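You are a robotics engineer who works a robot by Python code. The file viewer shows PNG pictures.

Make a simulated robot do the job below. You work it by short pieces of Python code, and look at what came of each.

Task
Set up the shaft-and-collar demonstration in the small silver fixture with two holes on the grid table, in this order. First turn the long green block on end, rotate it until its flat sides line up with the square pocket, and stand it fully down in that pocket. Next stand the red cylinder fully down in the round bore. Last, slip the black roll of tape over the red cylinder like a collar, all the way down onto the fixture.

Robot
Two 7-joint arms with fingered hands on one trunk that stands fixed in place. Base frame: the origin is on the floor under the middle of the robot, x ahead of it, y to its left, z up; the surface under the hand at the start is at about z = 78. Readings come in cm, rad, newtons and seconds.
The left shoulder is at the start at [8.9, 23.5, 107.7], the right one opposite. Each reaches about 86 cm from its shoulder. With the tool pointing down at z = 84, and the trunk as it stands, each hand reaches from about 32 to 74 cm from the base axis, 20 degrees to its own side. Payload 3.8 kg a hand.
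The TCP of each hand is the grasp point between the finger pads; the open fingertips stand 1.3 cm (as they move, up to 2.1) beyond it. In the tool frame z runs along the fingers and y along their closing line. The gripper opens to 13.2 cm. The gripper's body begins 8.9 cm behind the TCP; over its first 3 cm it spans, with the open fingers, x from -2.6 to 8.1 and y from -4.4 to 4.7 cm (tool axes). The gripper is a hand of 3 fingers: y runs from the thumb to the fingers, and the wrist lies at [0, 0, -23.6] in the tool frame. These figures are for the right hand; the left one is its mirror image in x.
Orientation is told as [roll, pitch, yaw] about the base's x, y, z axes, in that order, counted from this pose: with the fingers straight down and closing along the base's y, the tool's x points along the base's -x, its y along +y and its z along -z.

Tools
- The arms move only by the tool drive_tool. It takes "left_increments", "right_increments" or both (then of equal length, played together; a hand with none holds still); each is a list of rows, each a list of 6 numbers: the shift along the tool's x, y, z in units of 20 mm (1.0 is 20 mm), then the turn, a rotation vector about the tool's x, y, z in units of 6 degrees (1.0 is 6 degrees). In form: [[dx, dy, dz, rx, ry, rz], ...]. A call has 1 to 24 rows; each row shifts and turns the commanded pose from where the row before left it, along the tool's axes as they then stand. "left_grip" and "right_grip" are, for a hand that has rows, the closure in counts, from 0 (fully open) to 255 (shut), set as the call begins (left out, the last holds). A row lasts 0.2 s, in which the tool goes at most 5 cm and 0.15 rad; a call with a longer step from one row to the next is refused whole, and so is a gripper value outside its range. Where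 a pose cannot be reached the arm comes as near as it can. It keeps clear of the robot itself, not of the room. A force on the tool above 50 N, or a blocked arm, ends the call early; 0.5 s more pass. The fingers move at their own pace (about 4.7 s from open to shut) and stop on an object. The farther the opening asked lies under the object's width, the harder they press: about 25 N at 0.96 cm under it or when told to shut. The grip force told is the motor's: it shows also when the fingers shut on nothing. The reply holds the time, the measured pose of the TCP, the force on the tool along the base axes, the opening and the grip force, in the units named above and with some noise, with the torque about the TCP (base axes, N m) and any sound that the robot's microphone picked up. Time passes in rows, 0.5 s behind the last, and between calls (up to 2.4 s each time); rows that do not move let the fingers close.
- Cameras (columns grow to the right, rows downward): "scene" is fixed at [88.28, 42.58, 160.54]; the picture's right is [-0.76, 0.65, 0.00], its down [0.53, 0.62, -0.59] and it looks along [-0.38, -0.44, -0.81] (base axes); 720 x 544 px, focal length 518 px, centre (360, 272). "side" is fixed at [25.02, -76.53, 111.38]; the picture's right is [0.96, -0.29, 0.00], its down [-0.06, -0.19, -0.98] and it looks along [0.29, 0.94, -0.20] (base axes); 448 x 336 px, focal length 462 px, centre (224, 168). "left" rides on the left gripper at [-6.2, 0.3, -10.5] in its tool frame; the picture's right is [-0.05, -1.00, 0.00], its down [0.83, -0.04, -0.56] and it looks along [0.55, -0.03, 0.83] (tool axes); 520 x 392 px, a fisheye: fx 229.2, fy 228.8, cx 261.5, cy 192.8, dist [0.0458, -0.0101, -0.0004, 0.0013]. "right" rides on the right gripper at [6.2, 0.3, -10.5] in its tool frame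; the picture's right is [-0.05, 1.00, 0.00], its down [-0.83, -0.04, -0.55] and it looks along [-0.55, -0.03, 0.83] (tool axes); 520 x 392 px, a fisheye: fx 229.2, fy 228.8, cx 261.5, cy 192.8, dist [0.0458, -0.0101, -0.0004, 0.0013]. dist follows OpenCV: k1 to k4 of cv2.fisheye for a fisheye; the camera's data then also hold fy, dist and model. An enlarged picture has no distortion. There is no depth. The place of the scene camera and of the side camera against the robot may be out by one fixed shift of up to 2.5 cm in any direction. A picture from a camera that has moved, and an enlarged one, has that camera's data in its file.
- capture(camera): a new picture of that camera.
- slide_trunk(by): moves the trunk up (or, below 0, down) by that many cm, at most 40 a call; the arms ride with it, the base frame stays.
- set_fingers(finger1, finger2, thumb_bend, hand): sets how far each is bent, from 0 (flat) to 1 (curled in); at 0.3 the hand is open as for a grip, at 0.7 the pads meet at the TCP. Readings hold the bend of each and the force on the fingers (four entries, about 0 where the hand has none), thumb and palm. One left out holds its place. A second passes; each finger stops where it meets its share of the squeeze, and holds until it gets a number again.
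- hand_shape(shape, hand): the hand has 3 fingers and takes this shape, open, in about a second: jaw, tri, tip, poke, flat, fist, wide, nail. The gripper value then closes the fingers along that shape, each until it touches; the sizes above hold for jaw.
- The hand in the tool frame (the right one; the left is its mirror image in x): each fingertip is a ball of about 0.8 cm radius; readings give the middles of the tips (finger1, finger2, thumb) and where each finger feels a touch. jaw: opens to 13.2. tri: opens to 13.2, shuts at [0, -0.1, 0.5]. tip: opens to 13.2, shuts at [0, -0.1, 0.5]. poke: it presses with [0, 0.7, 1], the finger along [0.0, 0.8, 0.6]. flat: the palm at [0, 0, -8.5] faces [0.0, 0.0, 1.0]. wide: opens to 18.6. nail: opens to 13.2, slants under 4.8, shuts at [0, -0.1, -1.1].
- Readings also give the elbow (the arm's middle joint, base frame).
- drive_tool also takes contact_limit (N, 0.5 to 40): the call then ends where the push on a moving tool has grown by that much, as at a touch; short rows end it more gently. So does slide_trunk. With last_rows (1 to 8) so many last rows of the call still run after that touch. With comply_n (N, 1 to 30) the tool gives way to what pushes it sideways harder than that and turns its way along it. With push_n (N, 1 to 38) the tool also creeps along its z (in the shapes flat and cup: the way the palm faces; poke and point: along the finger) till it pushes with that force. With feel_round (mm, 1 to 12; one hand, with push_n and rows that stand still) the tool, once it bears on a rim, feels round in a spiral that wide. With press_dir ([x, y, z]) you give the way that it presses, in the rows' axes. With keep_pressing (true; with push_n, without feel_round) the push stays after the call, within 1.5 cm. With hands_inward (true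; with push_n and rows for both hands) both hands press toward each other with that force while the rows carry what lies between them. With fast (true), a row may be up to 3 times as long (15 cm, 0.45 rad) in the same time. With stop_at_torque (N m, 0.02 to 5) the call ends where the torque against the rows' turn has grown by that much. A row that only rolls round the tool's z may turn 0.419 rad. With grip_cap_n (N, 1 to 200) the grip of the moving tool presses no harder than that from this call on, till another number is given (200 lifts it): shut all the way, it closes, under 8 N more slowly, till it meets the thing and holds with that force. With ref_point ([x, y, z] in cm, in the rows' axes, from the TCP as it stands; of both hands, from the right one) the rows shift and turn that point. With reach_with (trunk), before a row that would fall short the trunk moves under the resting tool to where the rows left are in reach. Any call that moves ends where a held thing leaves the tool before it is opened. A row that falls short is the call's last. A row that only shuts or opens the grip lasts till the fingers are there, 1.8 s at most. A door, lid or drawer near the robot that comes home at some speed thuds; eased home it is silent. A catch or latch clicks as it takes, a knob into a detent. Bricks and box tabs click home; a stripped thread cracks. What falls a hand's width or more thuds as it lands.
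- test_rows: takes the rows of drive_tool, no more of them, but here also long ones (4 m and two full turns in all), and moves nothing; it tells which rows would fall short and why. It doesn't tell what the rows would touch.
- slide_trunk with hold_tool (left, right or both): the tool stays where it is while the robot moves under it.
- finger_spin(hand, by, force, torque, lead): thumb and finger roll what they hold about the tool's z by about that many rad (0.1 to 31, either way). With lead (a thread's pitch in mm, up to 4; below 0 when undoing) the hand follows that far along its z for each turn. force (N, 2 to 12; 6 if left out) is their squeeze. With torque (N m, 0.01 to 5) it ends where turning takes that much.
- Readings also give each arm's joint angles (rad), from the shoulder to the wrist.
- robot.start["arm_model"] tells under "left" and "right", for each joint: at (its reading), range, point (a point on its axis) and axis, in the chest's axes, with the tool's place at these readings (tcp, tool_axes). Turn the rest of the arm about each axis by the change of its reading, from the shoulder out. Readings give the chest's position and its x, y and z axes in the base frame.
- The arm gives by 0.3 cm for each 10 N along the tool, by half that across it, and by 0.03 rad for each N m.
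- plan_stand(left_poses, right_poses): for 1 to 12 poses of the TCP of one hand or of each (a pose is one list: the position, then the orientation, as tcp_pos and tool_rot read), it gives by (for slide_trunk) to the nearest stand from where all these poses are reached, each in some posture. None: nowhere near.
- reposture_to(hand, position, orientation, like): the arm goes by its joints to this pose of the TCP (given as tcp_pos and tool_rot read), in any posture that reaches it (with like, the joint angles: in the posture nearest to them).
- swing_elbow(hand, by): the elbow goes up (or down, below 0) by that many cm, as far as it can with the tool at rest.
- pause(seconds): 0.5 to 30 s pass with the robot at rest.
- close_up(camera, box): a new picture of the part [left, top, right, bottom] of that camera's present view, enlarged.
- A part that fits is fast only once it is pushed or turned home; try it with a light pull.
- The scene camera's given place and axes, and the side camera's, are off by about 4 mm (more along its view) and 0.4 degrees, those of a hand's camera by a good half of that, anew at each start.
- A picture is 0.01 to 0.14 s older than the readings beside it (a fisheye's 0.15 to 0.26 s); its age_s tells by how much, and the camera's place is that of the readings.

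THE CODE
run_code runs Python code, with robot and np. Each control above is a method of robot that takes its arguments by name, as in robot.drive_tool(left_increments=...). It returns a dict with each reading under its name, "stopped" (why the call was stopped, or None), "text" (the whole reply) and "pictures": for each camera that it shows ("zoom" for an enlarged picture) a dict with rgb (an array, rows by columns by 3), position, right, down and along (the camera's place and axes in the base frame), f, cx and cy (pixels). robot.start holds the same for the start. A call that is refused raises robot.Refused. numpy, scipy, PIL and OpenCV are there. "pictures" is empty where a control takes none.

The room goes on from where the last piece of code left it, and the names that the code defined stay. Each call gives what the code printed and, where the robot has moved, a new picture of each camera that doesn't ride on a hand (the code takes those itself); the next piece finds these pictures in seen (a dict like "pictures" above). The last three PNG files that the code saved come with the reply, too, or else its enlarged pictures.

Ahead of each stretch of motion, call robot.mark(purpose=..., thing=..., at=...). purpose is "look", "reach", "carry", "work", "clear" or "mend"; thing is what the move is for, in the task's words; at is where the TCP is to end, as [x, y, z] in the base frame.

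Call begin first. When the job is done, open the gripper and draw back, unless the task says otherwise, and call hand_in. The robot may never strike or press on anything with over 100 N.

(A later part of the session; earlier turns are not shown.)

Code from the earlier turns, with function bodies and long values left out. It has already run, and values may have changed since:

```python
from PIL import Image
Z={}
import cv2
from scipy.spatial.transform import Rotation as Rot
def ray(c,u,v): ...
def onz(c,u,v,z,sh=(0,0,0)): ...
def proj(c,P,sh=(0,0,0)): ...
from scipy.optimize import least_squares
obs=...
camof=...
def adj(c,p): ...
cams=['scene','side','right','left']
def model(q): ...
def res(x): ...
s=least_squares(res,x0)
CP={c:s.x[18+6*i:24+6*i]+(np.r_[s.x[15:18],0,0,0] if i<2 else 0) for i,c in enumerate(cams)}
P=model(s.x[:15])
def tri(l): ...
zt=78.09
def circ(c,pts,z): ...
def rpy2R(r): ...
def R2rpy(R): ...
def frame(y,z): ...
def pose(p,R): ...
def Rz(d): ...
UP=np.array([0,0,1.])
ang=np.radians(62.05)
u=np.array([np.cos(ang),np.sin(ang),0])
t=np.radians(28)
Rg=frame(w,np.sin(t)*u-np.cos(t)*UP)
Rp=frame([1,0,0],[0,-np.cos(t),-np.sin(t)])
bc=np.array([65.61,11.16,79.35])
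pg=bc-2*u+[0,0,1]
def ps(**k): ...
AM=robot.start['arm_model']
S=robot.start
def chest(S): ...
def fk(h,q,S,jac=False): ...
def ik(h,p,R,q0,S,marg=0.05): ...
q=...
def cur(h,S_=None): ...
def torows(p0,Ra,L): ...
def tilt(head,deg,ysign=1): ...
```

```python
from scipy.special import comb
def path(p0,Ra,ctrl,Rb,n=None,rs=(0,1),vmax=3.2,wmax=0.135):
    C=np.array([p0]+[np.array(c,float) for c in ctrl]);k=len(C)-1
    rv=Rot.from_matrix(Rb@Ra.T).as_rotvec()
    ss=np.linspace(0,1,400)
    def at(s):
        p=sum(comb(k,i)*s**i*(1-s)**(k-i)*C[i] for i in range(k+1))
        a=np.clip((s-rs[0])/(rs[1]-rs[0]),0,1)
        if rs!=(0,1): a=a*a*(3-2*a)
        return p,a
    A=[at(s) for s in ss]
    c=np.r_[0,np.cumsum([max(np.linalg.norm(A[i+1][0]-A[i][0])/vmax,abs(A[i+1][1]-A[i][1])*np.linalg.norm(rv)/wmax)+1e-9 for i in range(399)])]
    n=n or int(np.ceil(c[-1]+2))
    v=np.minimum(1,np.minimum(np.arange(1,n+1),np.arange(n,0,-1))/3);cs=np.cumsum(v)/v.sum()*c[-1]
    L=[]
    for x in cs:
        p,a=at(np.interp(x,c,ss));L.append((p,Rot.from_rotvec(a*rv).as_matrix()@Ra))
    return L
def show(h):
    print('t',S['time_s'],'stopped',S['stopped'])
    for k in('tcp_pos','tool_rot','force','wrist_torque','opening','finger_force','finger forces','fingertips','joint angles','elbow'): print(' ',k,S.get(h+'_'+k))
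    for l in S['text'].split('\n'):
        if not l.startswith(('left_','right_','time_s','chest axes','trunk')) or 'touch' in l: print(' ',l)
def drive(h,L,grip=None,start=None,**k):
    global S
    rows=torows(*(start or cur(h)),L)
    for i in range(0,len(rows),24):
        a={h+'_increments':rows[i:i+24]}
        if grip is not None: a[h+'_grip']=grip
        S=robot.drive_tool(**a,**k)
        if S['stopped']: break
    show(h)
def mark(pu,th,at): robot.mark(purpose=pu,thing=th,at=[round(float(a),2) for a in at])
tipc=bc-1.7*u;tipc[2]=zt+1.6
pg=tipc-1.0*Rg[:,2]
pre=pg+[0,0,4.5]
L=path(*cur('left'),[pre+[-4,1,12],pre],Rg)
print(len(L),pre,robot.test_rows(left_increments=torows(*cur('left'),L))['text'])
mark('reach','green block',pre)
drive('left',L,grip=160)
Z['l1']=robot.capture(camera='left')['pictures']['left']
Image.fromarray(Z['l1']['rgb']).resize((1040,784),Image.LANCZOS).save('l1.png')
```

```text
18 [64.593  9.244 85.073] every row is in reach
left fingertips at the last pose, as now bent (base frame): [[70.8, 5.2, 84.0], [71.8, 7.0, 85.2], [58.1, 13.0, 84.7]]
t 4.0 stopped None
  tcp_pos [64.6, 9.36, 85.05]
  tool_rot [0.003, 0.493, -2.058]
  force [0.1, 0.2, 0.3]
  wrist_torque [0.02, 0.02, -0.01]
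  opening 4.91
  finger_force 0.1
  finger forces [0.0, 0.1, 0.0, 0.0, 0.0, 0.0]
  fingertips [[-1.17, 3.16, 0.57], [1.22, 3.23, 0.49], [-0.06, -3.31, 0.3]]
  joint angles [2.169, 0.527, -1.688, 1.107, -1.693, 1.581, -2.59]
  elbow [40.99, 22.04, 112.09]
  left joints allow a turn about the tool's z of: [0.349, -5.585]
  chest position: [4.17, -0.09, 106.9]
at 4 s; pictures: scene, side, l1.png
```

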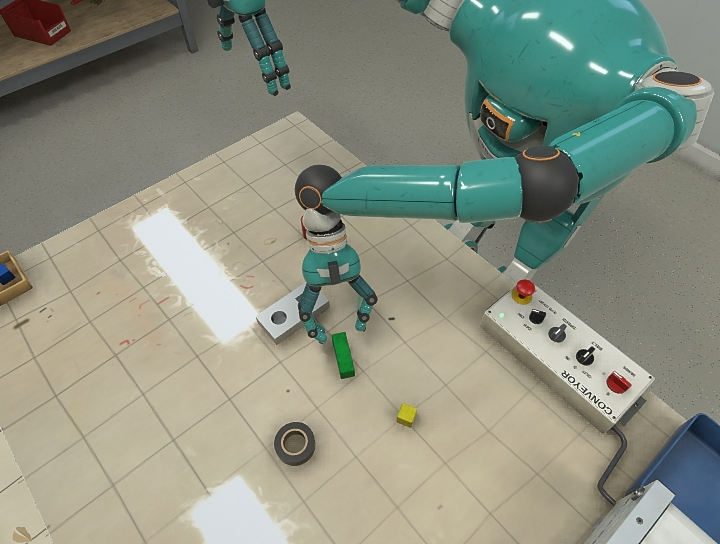

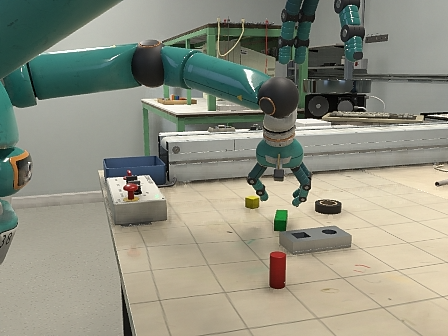

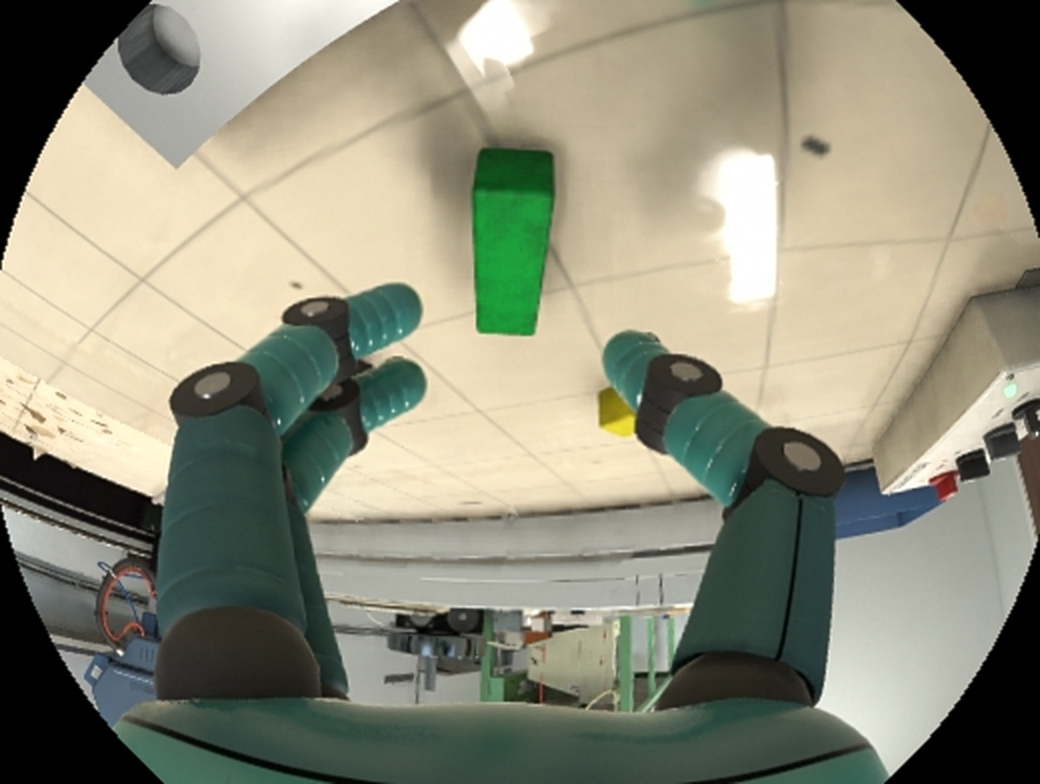

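```python
def zoom(cam,box): return robot.close_up(camera=cam,box=[int(b) for b in box])['pictures']['zoom']
def boxedges(c,R,dim):
    V=np.array([[a,b,d] for a in(-1,1) for b in(-1,1) for d in(-1,1)])
    E=[(i,j) for i in range(8) for j in range(i) if np.abs(V[i]-V[j]).sum()==2]
    W=c+(V*np.array(dim)/2)@R.T
    return [np.linspace(W[i],W[j],8) for i,j in E]
def ring(c,d,R=np.eye(3)):
    a=np.linspace(0,2*np.pi,48);return [np.array(c)+d/2*np.c_[np.cos(a),np.sin(a),0*a]@R.T]
def overlay(c,lines,name,sc=2,pts=()):
    im=cv2.resize(np.ascontiguousarray(c['rgb']),None,fx=sc,fy=sc,interpolation=cv2.INTER_CUBIC)
    for l in lines: cv2.polylines(im,[np.round(proj(c,l)*sc*16).astype(np.int32)],False,(255,0,255),1,cv2.LINE_AA,4)
    for p in pts: cv2.circle(im,tuple(int(a) for a in np.round(proj(c,p)[0]*sc)),3,(255,255,0),-1)
    Image.fromarray(im).save(name)
def tips(h):
    p,R=cur(h);return [p+R@np.array(t_) for t_ in S[h+'_fingertips']]
Z['l1z']=zoom('left',[190,55,330,215])
FX=boxedges(np.array([66.882,-1.432,79.25]),Rz(0.35),(12,5.95,2.3))+ring(P['bore'],2.82)+boxedges(np.array([63.885,-1.45,79.42]),Rz(0.35),(2.88,2.88,1.96))
BL=boxedges(bc,Rz(62.05),(7.5,2.5,2.5))
overlay(Z['l1z'],BL,'a.png',pts=tips('left'))
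overlay(Z['l1'],BL+FX,'b.png',pts=tips('left')+[P['spot']])
Z['s1']=zoom('scene',[280,295,400,385])
overlay(adj(Z['s1'],CP['scene']),BL+FX,'c.png',sc=1.5,pts=tips('left'))
```

```text
at 4 s; pictures: a.png, b.png, c.png
```

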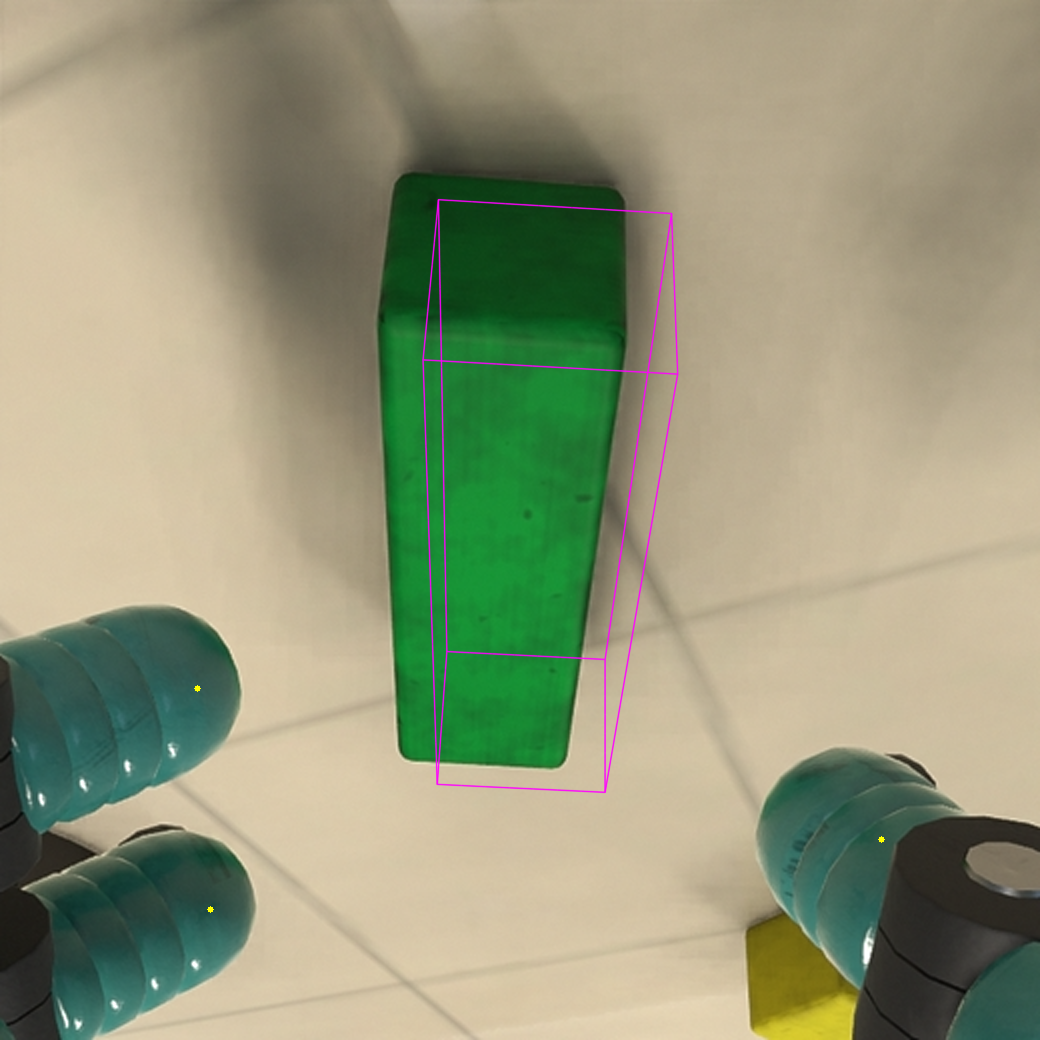

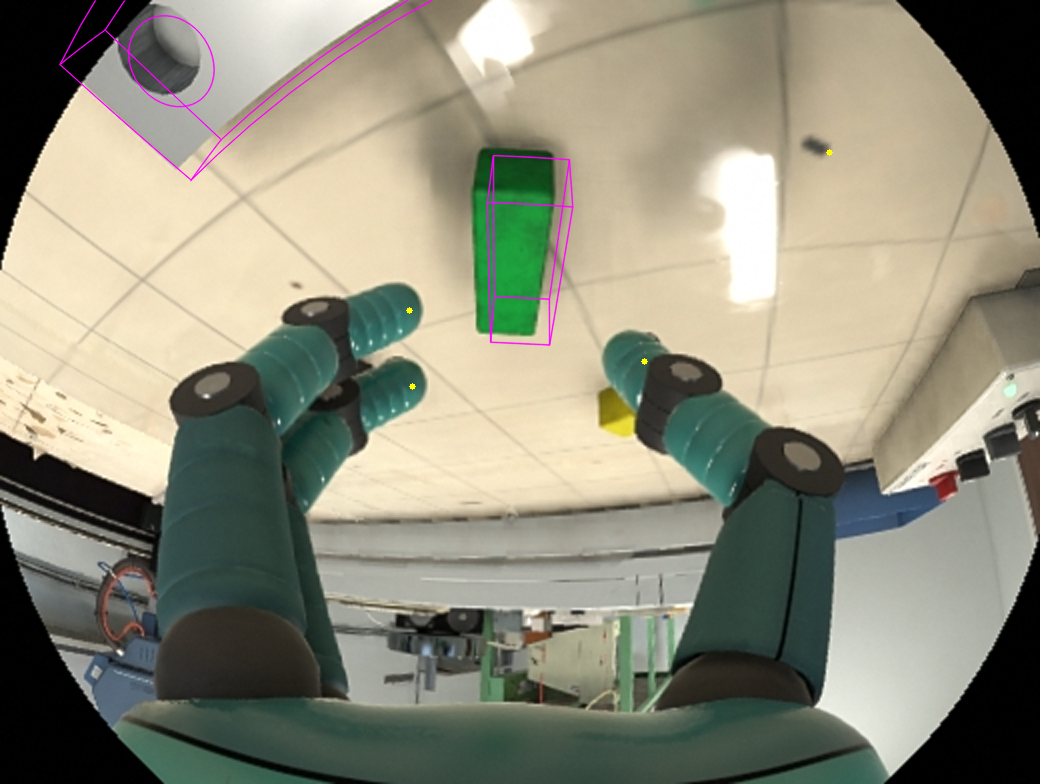

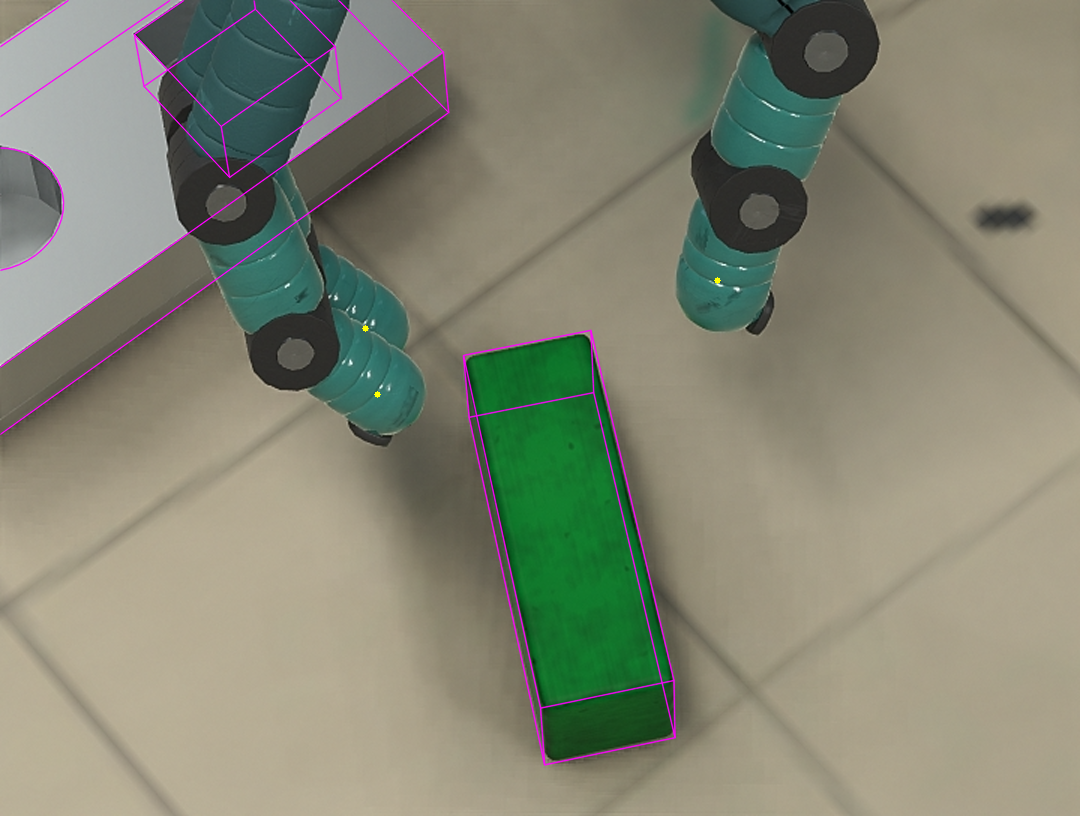

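```python
def adjl(c,p):  # offset in the camera's own axes
    M=np.c_[c['right'],c['down'],c['along']];return adj(c,np.r_[M@p[:3],M@p[3:]])
camof.update(l1z='left',l1='left',s1='scene')
T1=tips('left')
known=[('l1z',T1[0],80,344,2),('l1z',T1[1],91.5,451.5,2),('l1z',T1[2],419,414,2),('s1',T1[1],385/1.5,394/1.5,3),('s1',T1[0],368/1.5,330/1.5,3),('s1',T1[2],719/1.5,290/1.5,3)]
obs['D'].append(('l1',88.5,84));obs['spot'].append(('l1',408,72.7));obs['bore'].append(('l1',79.5,24))
obs['k0']=[('blk',279,148),('l1z',188,159)];obs['k1']=[('blk',363,131),('l1z',314.5,166)]
obs['k2']=[('blk',419,364),('l1z',283,385)];obs['k3']=[('blk',330,382),('l1z',199.5,380.5)]
obs['k0b']=[('l1z',198,85)];obs['k1b']=[('l1z',313,93)]
def model2(x):
    P=model(x[:15]);c=np.array([x[42],x[43],x[9]]);R=Rot.from_euler('z',x[44]).as_matrix()
    for n,(a,b) in dict(k0=(-1,-1),k1=(-1,1),k2=(1,1),k3=(1,-1)).items():
        P[n]=c+R@[a*x[45]/2,b*x[46]/2,x[46]];P[n+'b']=c+R@[a*x[45]/2,b*x[46]/2,0]
    return P
def cal(c,cam,x):
    i=cams.index(cam);p=x[18+6*i:24+6*i].copy()
    if i<2: p[:3]+=x[15:18];return adj(c,p)
    return adjl(c,p)
def res2(x):
    P=model2(x);r=[]
    for i,c in enumerate(cams):
        s=(0.4,0.007) if i<2 else (0.25,0.004);r+=list(x[18+6*i:21+6*i]/s[0])+list(x[21+6*i:24+6*i]/s[1])
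    r+=list(x[15:18]/1.5)
    C={k:cal(Z[k],camof[k],x) for k in camof}
    r+=list(x[47:50]/0.04)+list(x[50:53]/0.002);C['lcyl']=adj(C['lcyl'],x[47:53])
    for n,l in obs.items():
        for k,u_,v_ in l: r+=list((proj(C[k],P[n])[0]-[u_,v_])/1.0)
    for k,p,u_,v_,sg in known: r+=list((proj(C[k],p)[0]-[u_,v_])/sg)
    return np.array(r)
s2=least_squares(res2,np.r_[s.x,bc[:2],ang,7.5,2.5,np.zeros(6)]);X=s2.x
print(s2.cost,X[:15],X[15:18],X[18:42].reshape(4,6),X[42:47],np.degrees(X[44]),sep='\n')
print(np.sqrt(np.diag(np.linalg.inv(s2.jac.T@s2.jac)))[:18]);print(s2.fun[-32:].round(1))
P=model2(X)
```

```text
58.586835372121925
[ 66.878  -1.738  80.251   0.     11.994   5.956  -2.996   2.889   2.993
  77.949  53.263 -15.005  83.007  53.956  10.586]
[ 0.988  1.017 -1.25 ]
[[ 0.264  0.014  0.083 -0.003 -0.004 -0.003]
 [-0.194  0.058 -0.172 -0.004  0.007 -0.006]
 [-0.185  0.032 -0.018 -0.    -0.     0.001]
 [ 0.353  0.086 -0.     0.002 -0.    -0.002]]
[65.678 10.909  1.075  7.499  2.448]
61.607850210141784
[0.044 0.04  0.045 0.003 0.037 0.026 0.017 0.016 0.025 0.047 0.061 0.07
 0.058 0.047 0.052 0.322 0.335 0.363]
[ 0.9 -0.4  0.2  1.3  0.   0.3 -0.9  2.5 -1.7  0.4  0.6 -0.3  0.2  0.3
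  1.5 -0.3 -0.  -1.9 -0.1 -1.9 -0.2 -2.1 -2.  -0.2  1.6  1.1  0.4  1.
  1.3  0.5  1.7 -1.8]
at 4 s; pictures: none, as the robot has not moved
```

```python
zt=77.97
ang=np.radians(61.75);u=np.array([np.cos(ang),np.sin(ang),0]);w=np.array([u[1],-u[0],0])
Rg=frame(w,np.sin(t)*u-np.cos(t)*UP)
bc=np.array([65.68,10.91,zt+1.25])
tipc=bc-1.6*u;tipc[2]=zt+1.6
pg=tipc-0.45*Rg[:,2]
mark('reach','green block',pg)
drive('left',path(*cur('left'),[pg],Rg,n=6),contact_limit=6)
print(pg)
if not S['stopped']:
    S=robot.drive_tool(left_increments=[[0]*6],left_grip=255,grip_cap_n=18);show('left')
    Z['l2']=zoom('left',[180,100,340,260]);Z['s2']=zoom('scene',[280,305,400,395])
    BL=boxedges(bc,Rz(61.75),(7.5,2.47,2.47))
    overlay(cal(Z['l2'],'left',X),BL,'a.png',pts=tips('left'))
    overlay(cal(Z['s2'],'scene',X),BL,'b.png',sc=1.5,pts=tips('left'))
```

```text
t 6.5 stopped None
  tcp_pos [64.93, 9.3, 80.08]
  tool_rot [-0.004, 0.487, -2.062]
  force [0.4, 1.2, 1.0]
  wrist_torque [-0.03, 0.0, -0.01]
  opening 4.9
  finger_force 0.2
  finger forces [1.1, 0.0, 0.0, 0.0, 0.1, 0.0]
  fingertips [[-1.17, 3.16, 0.57], [1.22, 3.23, 0.49], [-0.06, -3.31, 0.3]]
  joint angles [2.093, 0.478, -1.712, 1.049, -1.728, 1.515, -2.587]
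  elbow [40.99, 21.53, 109.13]
  left_touch: [[-1.61, 3.17, 1.43], -, -]
  left joints allow a turn about the tool's z of: [0.349, -5.934]
  chest position: [4.15, -0.08, 106.9]
[64.823  9.314 79.967]
t 8.6 stopped None
  tcp_pos [64.91, 9.28, 80.05]
  tool_rot [-0.004, 0.487, -2.062]
  force [-0.2, 0.5, 0.8]
  wrist_torque [0.0, 0.01, 0.02]
  opening 2.23
  finger_force 12.7
  finger forces [7.2, 5.2, 0.0, 0.0, 11.3, 0.0]
  fingertips [[-1.31, 1.86, 0.53], [1.19, 1.89, 0.49], [0.08, -1.8, 0.47]]
  joint angles [2.093, 0.478, -1.712, 1.051, -1.728, 1.515, -2.587]
  elbow [40.99, 21.53, 109.13]
  left_touch: [[-1.28, 1.36, 0.55], [1.21, 1.27, 0.47], [-0.04, -1.25, 0.41]]
  left joints allow a turn about the tool's z of: [0.349, -5.934]
  chest position: [4.16, -0.08, 106.9]
at 9 s; pictures: scene, side, a.png, b.png
```

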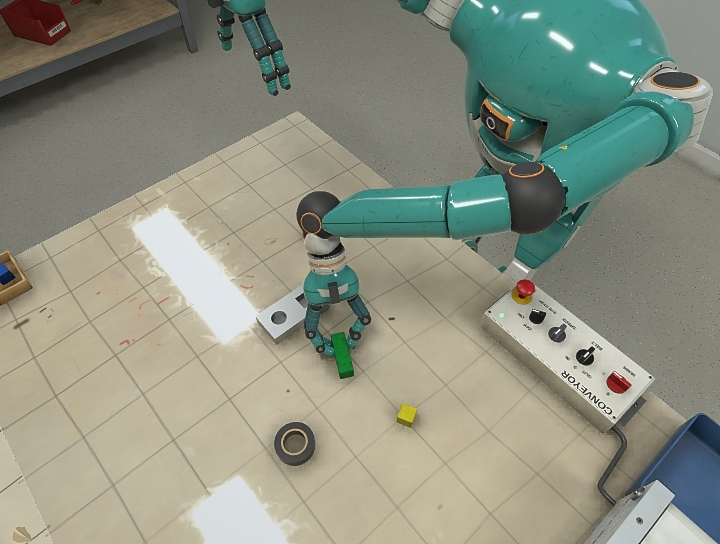

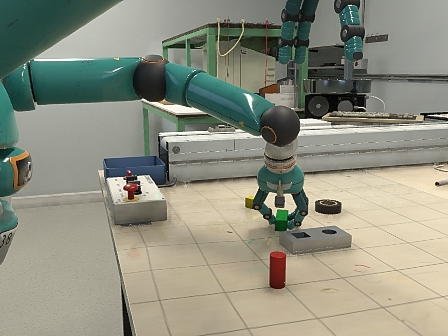

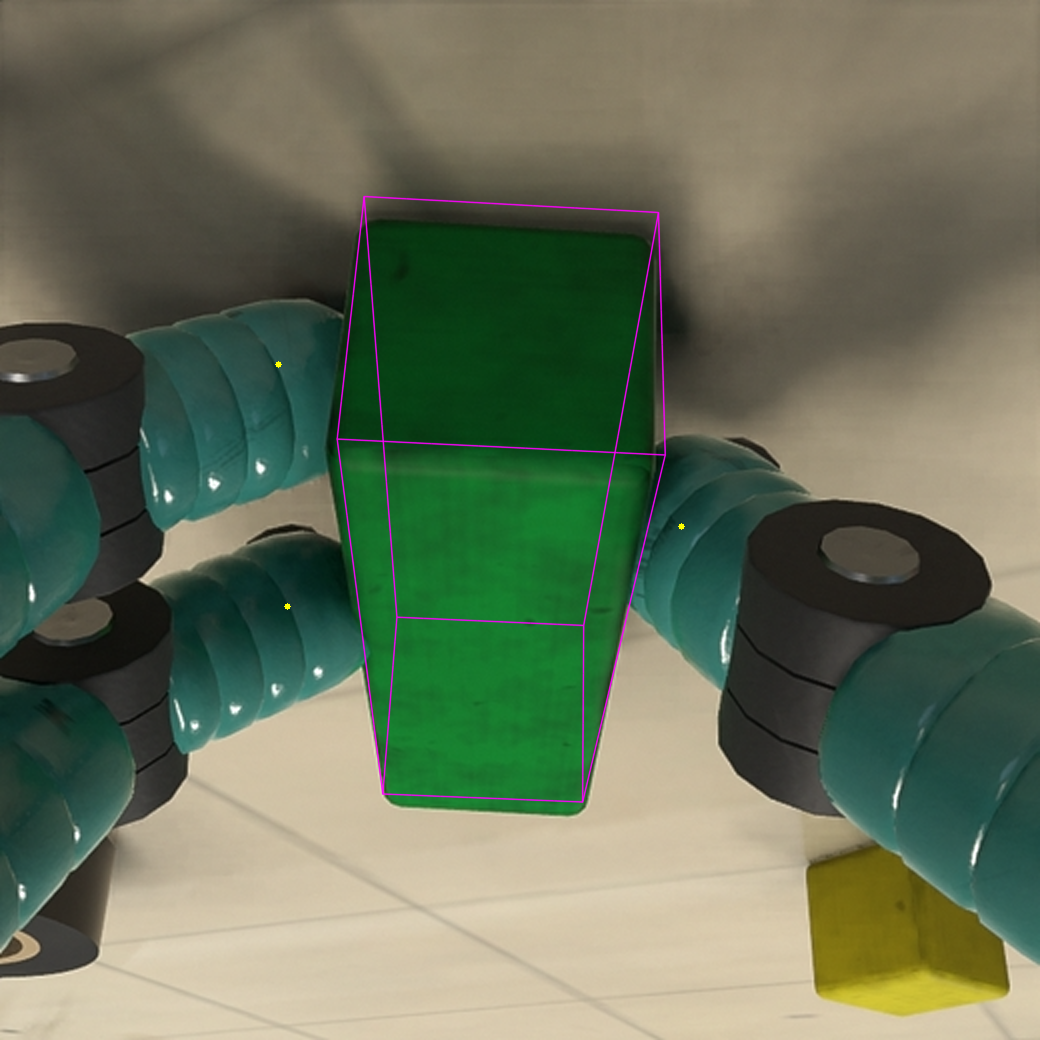

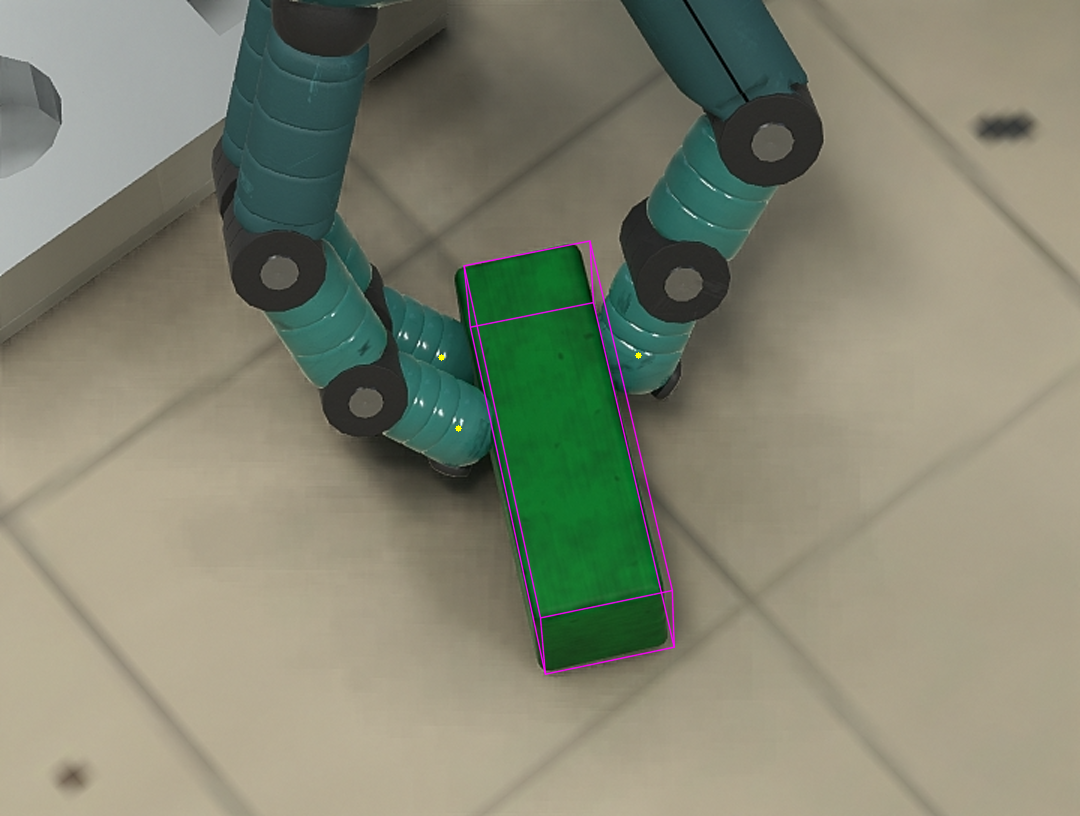

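```python
p,R=cur('left')
bct=R.T@(bc+0.08*w+0.08*u+[0,0,0.06]-p);Rbt=R.T@Rz(61.75)
Rb_goal=np.c_[[0,0,-1],[-1,0,0],[0,1,0]].astype(float)
print(np.linalg.det(Rb_goal))
Rp=Rb_goal@Rbt.T
pocket=np.array([63.88,-1.68,80.33])
pf=pocket+[0,0,3.75+1.0]-Rp@bct
L=path(p,R,[p+[0,0,10],pf+[0,0,4],pf],Rp,rs=(0.06,0.95))
print(len(L),pf,R2rpy(Rp))
for p_,R_ in L:
    V=np.vstack(boxedges(p_+R_@bct,R_@Rbt,(7.5,2.5,2.5)));print(V[V[:,2].argmin()],end=' ')
tr=robot.test_rows(left_increments=torows(p,R,L))['text'];print(tr)
if tr.startswith('every'):
    mark('carry','green block',pf)
    drive('left',L)
    Z['l3']=zoom('left',[180,100,340,260]);Z['s3']=zoom('scene',[245,245,365,335]);Z['d3']=zoom('side',[255,175,355,250])
    p,R=cur('left');BL=boxedges(p+R@bct,R@Rbt,(7.5,2.47,2.47))
    FX=boxedges(np.array([66.878,-1.738,79.1]),Rz(0),(12,5.95,2.3))+ring(P['bore'],2.82)+boxedges(np.array([63.882,-1.738,79.27]),Rz(0),(2.88,2.88,1.96))
    overlay(cal(Z['l3'],'left',X),BL+FX,'a.png')
    overlay(cal(Z['s3'],'scene',X),BL+FX,'b.png',sc=1.5)
    overlay(cal(Z['d3'],'side',X),BL+FX,'c.png',sc=2.5)
```

```text
1.0
16 [63.893 -0.91  86.96 ] [-0.008 -1.084 -1.567]
[65.111  7.012 79.036] [66.4   14.467 80.937] [66.091 13.352 82.563] [65.764 12.227 83.088] [65.433 11.061 83.291] [65.101  9.839 83.349] [64.771  8.56  83.336] [64.446  7.229 83.292] [64.131  5.85  83.238] [63.828  4.433 83.188] [63.542  2.985 83.143] [63.276  1.512 83.096] [63.031  0.018 83.017] [62.807 -1.514 82.808] [62.662 -2.637 82.274] [65.13 -2.93 81.33] every row is in reach
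left fingertips at the last pose, as now bent (base frame): [[65.7, -1.9, 87.7], [65.7, -0.8, 85.6], [62.0, -1.2, 86.7]]
t 12.2 stopped None
  tcp_pos [63.8, -0.76, 86.82]
  tool_rot [-0.014, -1.088, -1.558]
  force [-0.2, -0.8, -0.1]
  wrist_torque [-0.02, 0.03, -0.01]
  opening 2.2
  finger_force 12.5
  finger forces [6.2, 5.0, 0.1, 0.0, 11.1, 0.1]
  fingertips [[-1.31, 1.86, 0.53], [1.19, 1.89, 0.49], [0.08, -1.8, 0.47]]
  joint angles [1.592, 0.77, -0.956, 1.091, -0.881, 1.042, -2.82]
  elbow [37.99, 34.82, 98.76]
  left_touch: [[-1.21, 1.33, 0.45], [1.17, 1.27, 0.5], [0.01, -1.23, 0.36]]
  left joints allow a turn about the tool's z of: [0.175, -6.283]
  chest position: [4.12, -0.01, 107.08]
at 12 s; pictures: scene, side, a.png, b.png, c.png
```

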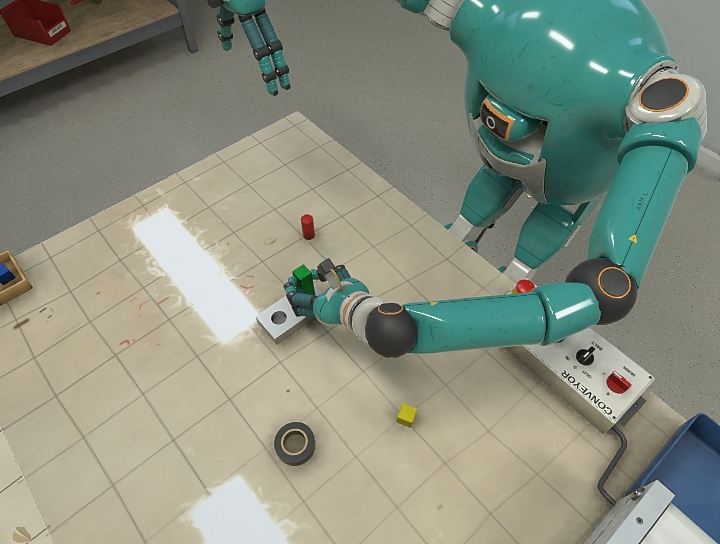

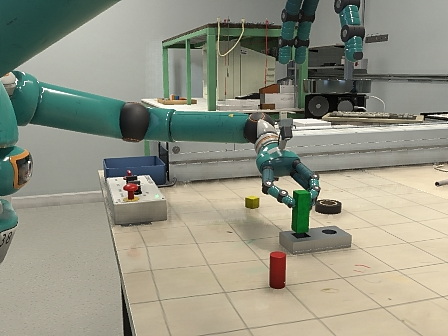

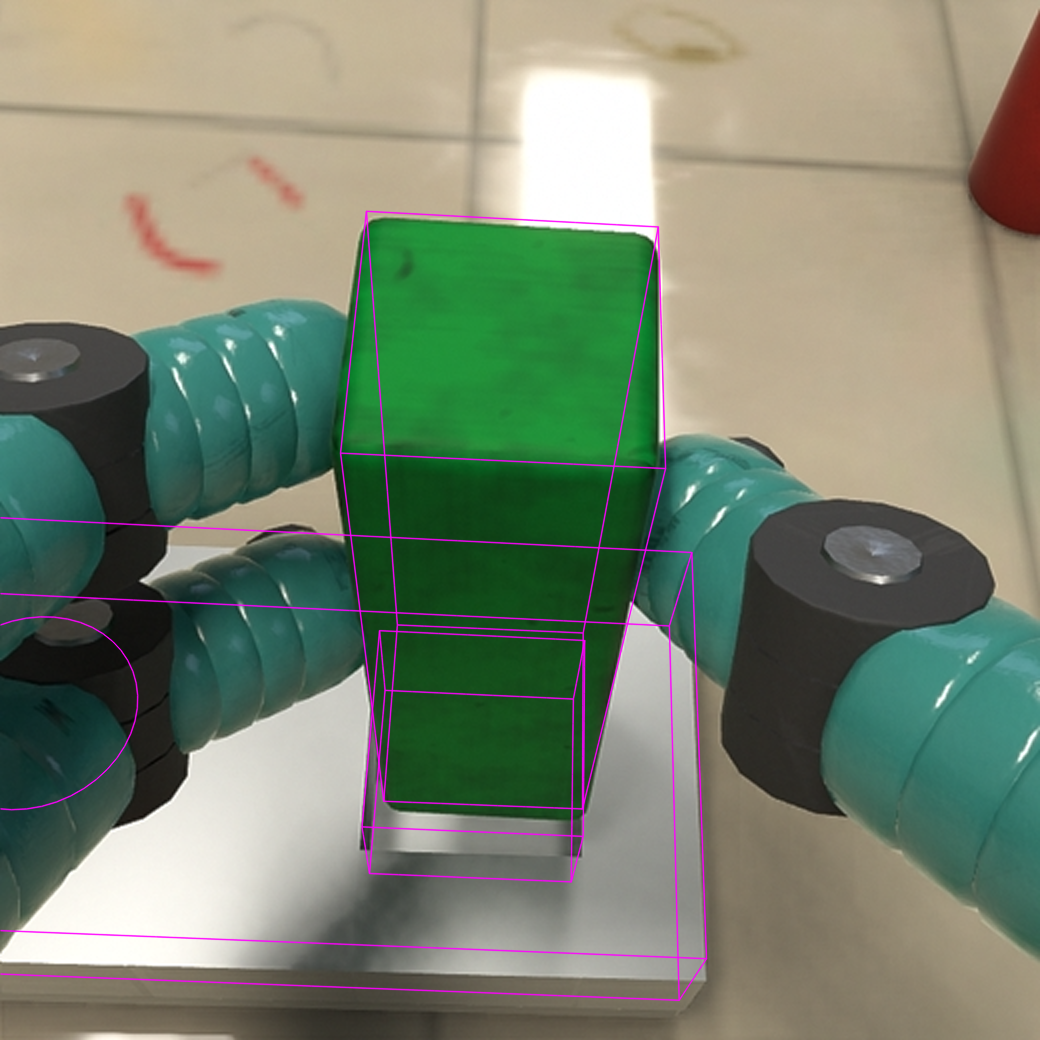

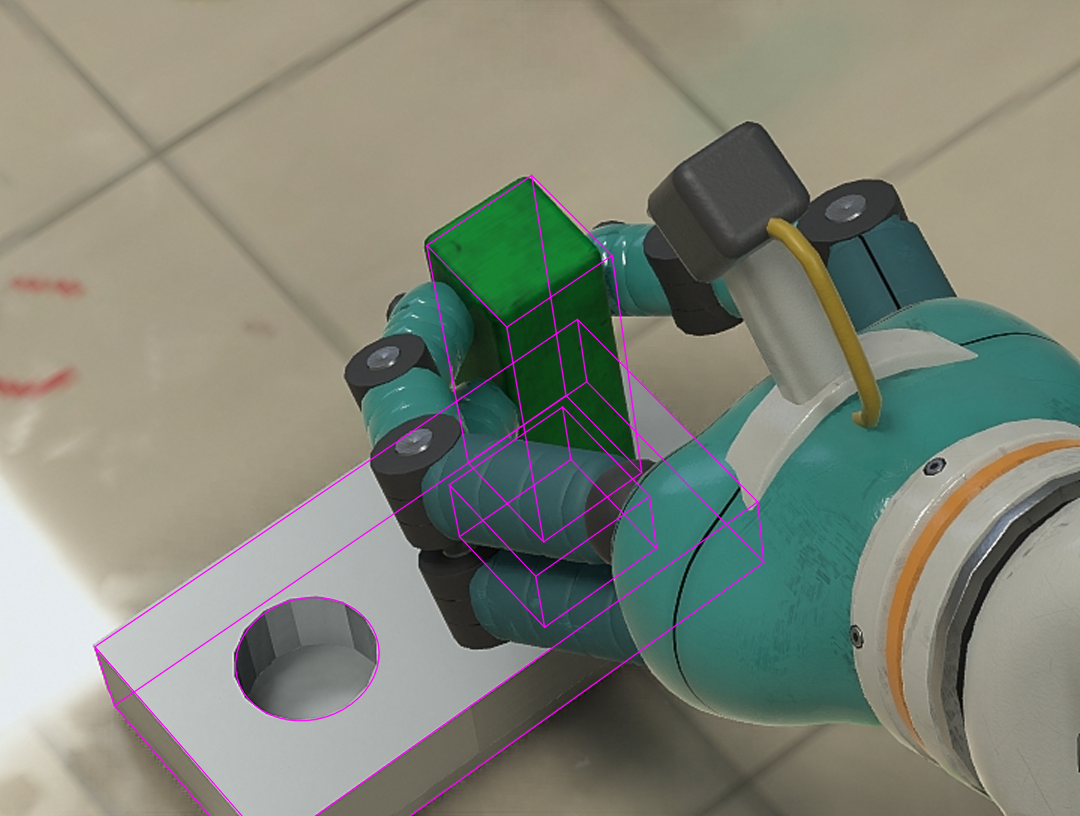

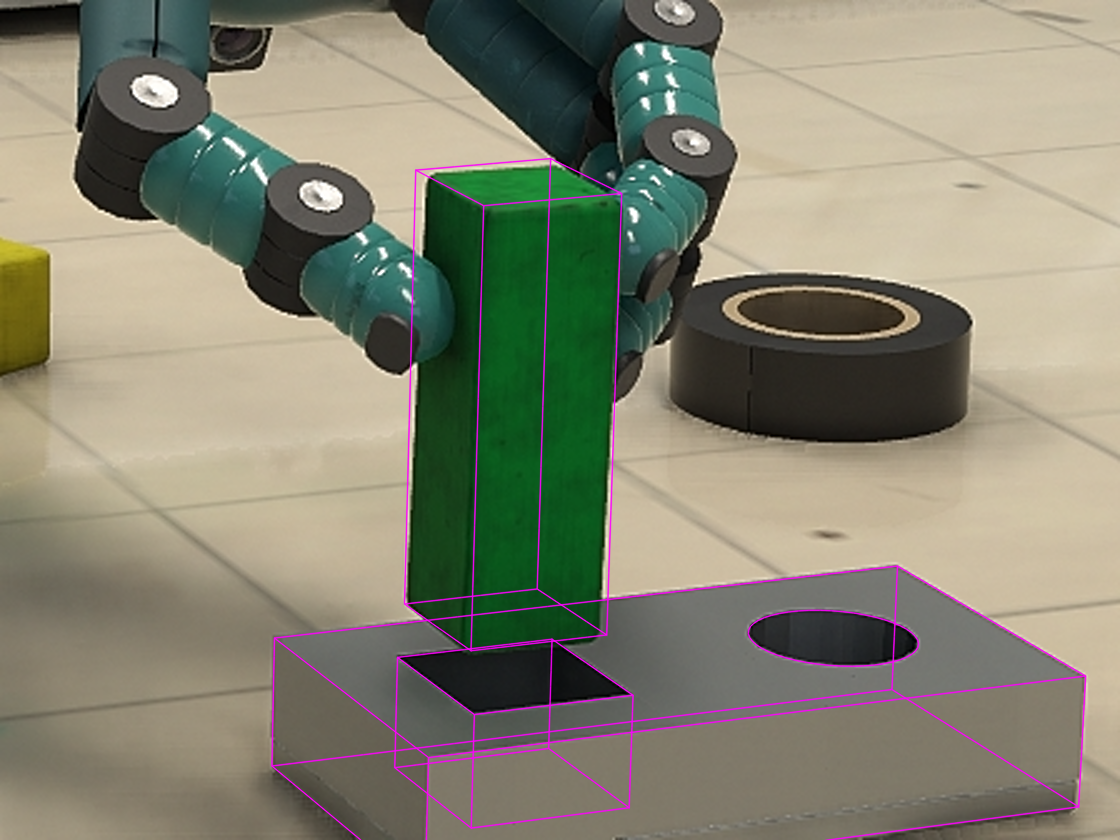

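```python
Cs=cal(Z['s3'],'scene',X);Cd=cal(Z['d3'],'side',X);Cl=cal(Z['l3'],'left',X)
ob=[('l',(1,-1,1),364,217),('l',(-1,-1,1),659,233),('l',(1,1,1),332,445),('l',(-1,1,1),662,462),('l',(1,1,-1),384,812),('l',(-1,1,-1),586,821),
('s',(1,-1,1),423,242),('s',(-1,-1,1),527,175),('s',(-1,1,1),606,253),('s',(1,1,1),503,323),
('d',(-1,1,1),427,175),('d',(1,1,1),555,163),('d',(1,-1,1),622,197),('d',(-1,-1,1),492,209),('d',(-1,1,-1),407,606),('d',(-1,-1,-1),470,654),('d',(1,-1,-1),600,641)]
def rf(x):
    C={'l':(adj(Cl,x[8:14]),2),'s':(Cs,1.5),'d':(Cd,2.5)};Rb=Rot.from_rotvec(x[3:6]).as_matrix();r=list(x[8:11]/0.15)+list(x[11:14]/0.005)
    for k,sg,a,b in ob: r+=list(proj(C[k][0],x[:3]+Rb@(np.array(sg)*[x[6],x[6],x[7]]/2))[0]-np.array([a,b])/C[k][1])
    for n,a,b in[('pD',360,850),('pC',581,857),('C',706,982)]: r+=list(proj(C['l'][0],P[n])[0]-np.array([a,b])/2)
    return np.array(r)
f=least_squares(rf,np.r_[p+R@bct,0,0,0,2.47,7.5,np.zeros(6)]);print(f.x,np.degrees(f.x[3:6]),f.fun.round(1),p+R@bct,sep='\n')
Rb=Rot.from_rotvec(f.x[3:6]).as_matrix();bot=f.x[:3]-Rb[:,2]*3.75;print('bottom',bot,'pocket',(P['pA']+P['pC'])/2)
```

```text
[63.765 -1.647 84.902  0.004  0.013 -0.006  2.421  7.486 -0.018 -0.121
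 -0.243 -0.013  0.001  0.002]
[ 0.237  0.758 -0.358]
[-0.1 -0.8 -1.6 -2.5  0.1  0.5  1.1 -1.7 -1.9 -1.7  2.   1.8 -1.4  1.7
  1.   0.5 -1.2  0.6  0.3  0.3 -0.2 -0.8 -1.1 -0.5 -1.7 -0.4 -1.9 -0.8
  0.1  0.2  0.7  0.9 -1.7  0.1 -0.7 -0.  -0.4 -0.3  1.1 -0.6 -1.5 -1.6
  0.9 -0.1  0.9 -0. ]
[63.785 -1.538 84.943]
bottom [63.715 -1.631 81.153] pocket [63.882 -1.739 80.251]
at 12 s; pictures: none, as the robot has not moved
```

```python
p,R=cur('left')
bott=R.T@(bot-p);Rn=Rb.T@R
pc=(P['pA']+P['pC'])/2
L=[(np.array([pc[0],pc[1],z])-Rn@bott,Rn) for z in(80.9,80.6,80.25,79.85,79.4,78.95,78.6,78.35,78.2,78.05)]
mark('carry','green block',L[-1][0])
drive('left',L,contact_limit=4)
p,R=cur('left');print('bottom',p+R@bott)
Z['l4']=zoom('left',[180,100,340,260]);Z['d4']=zoom('side',[255,185,355,260])
```

```text
t 14.8 stopped stopped in row 10 (left hand): the force on the tool changed by as much as was asked; the commanded pose now lies on the row's line, as far along as the tool got
  tcp_pos [63.96, -0.94, 84.26]
  tool_rot [0.014, -1.087, -1.582]
  force [0.1, 0.0, 0.3]
  wrist_torque [0.01, -0.01, 0.0]
  opening 2.22
  finger_force 17.5
  finger forces [8.8, 6.9, 0.0, 0.0, 15.6, 0.0]
  fingertips [[-1.23, 1.81, 0.54], [1.14, 1.84, 0.4], [0.08, -1.8, 0.47]]
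  joint angles [1.557, 0.738, -0.949, 1.054, -0.892, 1.033, -2.878]
  elbow [37.67, 34.28, 97.04]
  left_touch: [[-1.08, 1.28, 0.44], [1.25, 1.28, 0.41], [0.02, -1.21, 0.42]]
  left joints allow a turn about the tool's z of: [0.175, -6.283]
  chest position: [4.09, -0.01, 107.08]
  stopped in row 10 (left hand): the force on the tool changed by as much as was asked; the commanded pose now lies on the row's line, as far along as the tool got
bottom [63.95  -1.806 78.591]
at 15 s; pictures: scene, side, 062_zoom.png, 063_zoom.png
```

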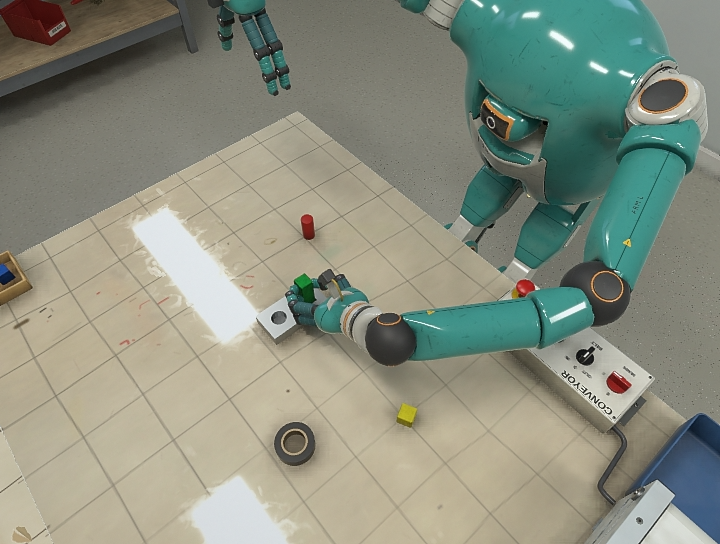

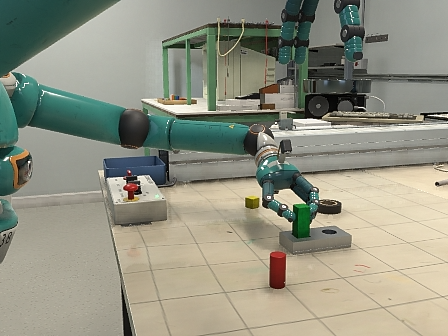

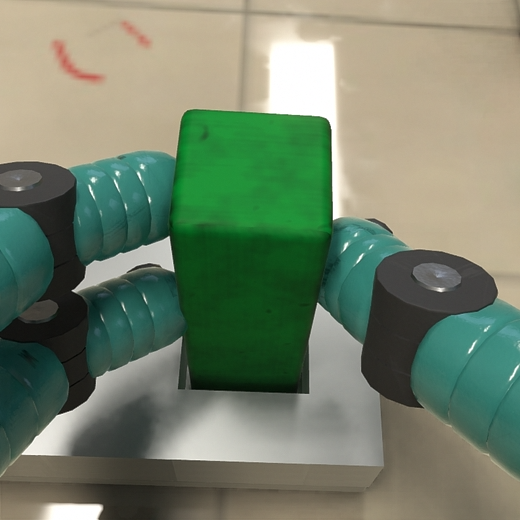

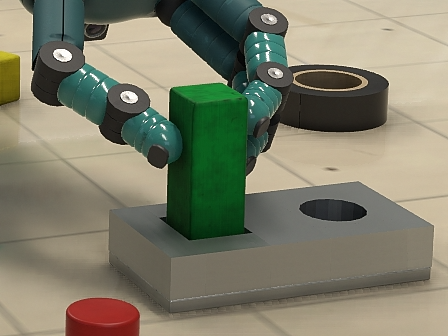

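```python
Ct=cal(Z['tape'],'scene',X)
print(tri([(Ct,356,253),(cal(Z['sfix'],'side',X),295.5,37)]))
print(circ(Ct,[(234,263),(362,133),(478,245),(350,376)],79.85))
o1=onz(Cd,850/2.5,441/2.5,77.95);o,d=ray(Cd,850/2.5,355/2.5);print(o1,o+d*(o1[1]-o[1])/d[1])
tp=np.array([80.85,17.6,79.5])
for d in(10,14,17,20,22,24,26):
    R=tilt(-5,d);p=tp-0.45*R[:,2]
    print('tape',d,robot.test_rows(left_increments=torows(*cur('left'),[(p+[-4,0,6],R),(p,R)]))['text'].split('\n')[0])
    print(ik('left',p,R,np.array([1.866,0.594,-1.235,0.565,-1.793,1.044,-1.243]),S))
```

```text
[80.851 17.56  79.744]
(array([80.88 , 17.547]), np.float64(6.2058463658260745))
[79.755 14.451 77.95 ] [79.669 14.451 79.795]
tape 10 left hand would fall short: row 1, 2 (row 1: the arm is stretched; short by 1.3 cm and 0.087 rad; no clear posture reaches the last pose from here; it does with the tool turned by [-0.052, -0.524, 0.0] rad about the base axes; with reach_with the robot looks for a place from which the rows are in reach)
(array([ 1.953,  0.426, -1.406,  0.191, -1.506,  1.158, -1.47 ]), np.float64(4.002753176255213))
tape 14 left hand would fall short: row 2 (row 2: the arm is stretched; short by 7.1 cm and 0.0 rad; no clear posture reaches the last pose from here; it does with the tool turned by [-0.052, -0.524, 0.0] rad about the base axes; with reach_with the robot looks for a place from which the rows are in reach)
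(array([ 1.947,  0.424, -1.387,  0.19 , -1.528,  1.125, -1.469]), np.float64(2.958671537144755))
tape 17 left hand would fall short: row 2 (row 2: the arm is stretched; short by 4.9 cm and 0.0 rad; no clear posture reaches the last pose from here; it does with the tool turned by [-0.052, -0.524, 0.0] rad about the base axes; with reach_with the robot looks for a place from which the rows are in reach)
(array([ 1.941,  0.423, -1.366,  0.191, -1.551,  1.1  , -1.467]), np.float64(2.1810488439350997))
tape 20 left hand would fall short: row 2 (row 2: the arm is stretched; short by 2.9 cm and 0.0 rad; the last pose is in reach with the trunk moved by -10.0 cm; with reach_with the robot looks for a place from which the rows are in reach)
(array([ 1.935,  0.421, -1.339,  0.19 , -1.582,  1.075, -1.466]), np.float64(1.4086978961406702))
tape 22 left hand would fall short: row 2 (row 2: the arm is stretched; short by 1.7 cm and 0.0 rad; the last pose is in reach with the trunk moved by -5.0 cm; with reach_with the robot looks for a place from which the rows are in reach)
(array([ 1.931,  0.42 , -1.323,  0.191, -1.599,  1.058, -1.465]), np.float64(0.8970188609416554))
tape 24 left hand would fall short: row 2 (row 2: the arm is stretched; short by 0.5 cm and 0.0 rad; the last pose is in reach with the trunk moved by -5.0 cm; with reach_with the robot looks for a place from which the rows are in reach)
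(array([ 1.923,  0.419, -1.272,  0.191, -1.652,  1.043, -1.464]), np.float64(0.3882560666896386))
tape 26 every row is in reach
(array([ 1.89 ,  0.481, -1.21 ,  0.336, -1.757,  1.037, -1.376]), np.float64(0.00020956977298785835))
at 15 s; pictures: scene, side
```

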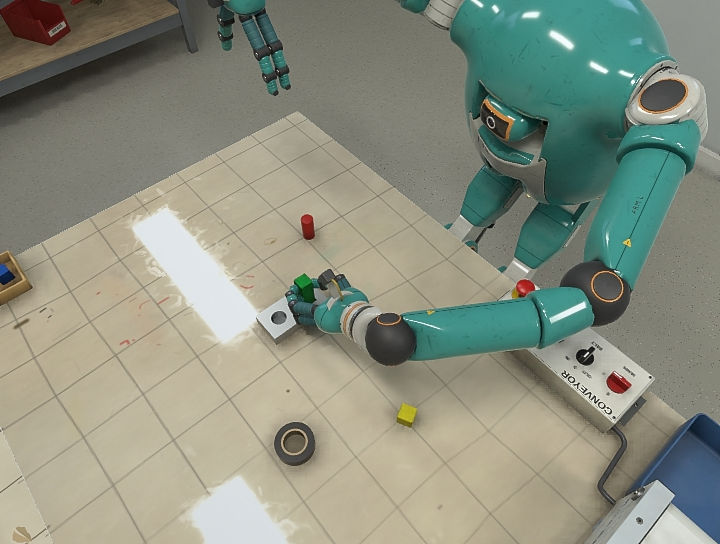

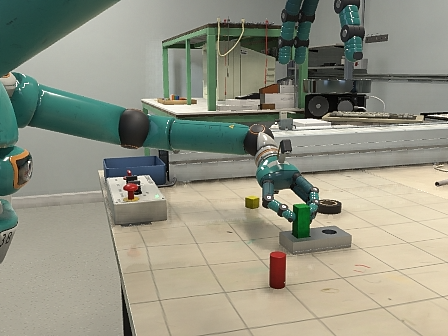

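```python
Rt=tilt(-5,26.5);tp=np.array([80.87,17.58,79.5]);pt=tp-0.45*Rt[:,2]
pre_t=pt-5*Rt[:,2]
p,R=cur('left')
L=[(p,R)]*4+path(p,R,[p+[0,11,6],pre_t+[-5,-2,4],pre_t],Rt,rs=(0.05,1.0))
print(len(L),pre_t)
for p_,R_ in L[4:10]: print([p_+R_@np.array(a) for a in[(-1.2,3.2,.5),(1.2,3.2,.5),(0,-3.2,.5)]])
tr=robot.test_rows(left_increments=torows(p,R,L))['text'];print(tr)
if tr.startswith('every'):
    mark('clear','green block',pre_t)
    drive('left',L,grip=92)
    Z['l5']=zoom('left',[170,130,350,310]);Z['s5']=zoom('scene',[245,255,365,345]);Z['d5']=zoom('side',[255,190,355,265])
```

```text
20 [78.447 17.792 84.377]
[array([67.177, -1.039, 85.589]), array([67.19 ,  0.077, 83.464]), array([60.783, -0.489, 84.485])]
[array([67.364,  0.795, 86.476]), array([67.366,  1.916, 84.354]), array([60.965,  1.31 , 85.385])]
[array([68.091,  3.747, 87.527]), array([67.967,  4.914, 85.433]), array([61.648,  3.848, 86.587])]
[array([69.098,  6.352, 88.088]), array([68.758,  7.576, 86.052]), array([62.654,  5.74 , 87.382])]
[array([70.027,  8.315, 88.306]), array([69.467,  9.567, 86.337]), array([63.673,  6.982, 87.803])]
[array([70.906,  9.988, 88.365]), array([70.127, 11.24 , 86.472]), array([64.733,  7.943, 88.031])]
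every row is in reach
left fingertips at the last pose, as now bent (base frame): [[79.9, 19.5, 84.4], [77.7, 19.6, 83.4], [78.4, 16.0, 84.0]]
t 20.4 stopped None
  tcp_pos [78.31, 17.75, 84.38]
  tool_rot [-0.006, -0.462, -0.086]
  force [0.3, 1.0, -0.2]
  wrist_torque [-0.01, 0.01, -0.01]
  opening 8.24
  finger_force 0.1
  finger forces [0.0, 0.0, 0.0, 0.0, 0.0, 0.0]
  fingertips [[-1.24, 5.02, 0.47], [1.2, 4.96, 0.52], [-0.03, -5.09, 0.39]]
  joint angles [1.991, 0.742, -1.524, 0.822, -1.587, 1.021, -1.087]
  elbow [40.43, 30.36, 108.62]
  left joints allow a turn about the tool's z of: [1.92, -4.014]
  chest position: [4.11, -0.01, 107.08]
at 21 s; pictures: scene, side, 075_zoom.png, 076_zoom.png, 077_zoom.png
```

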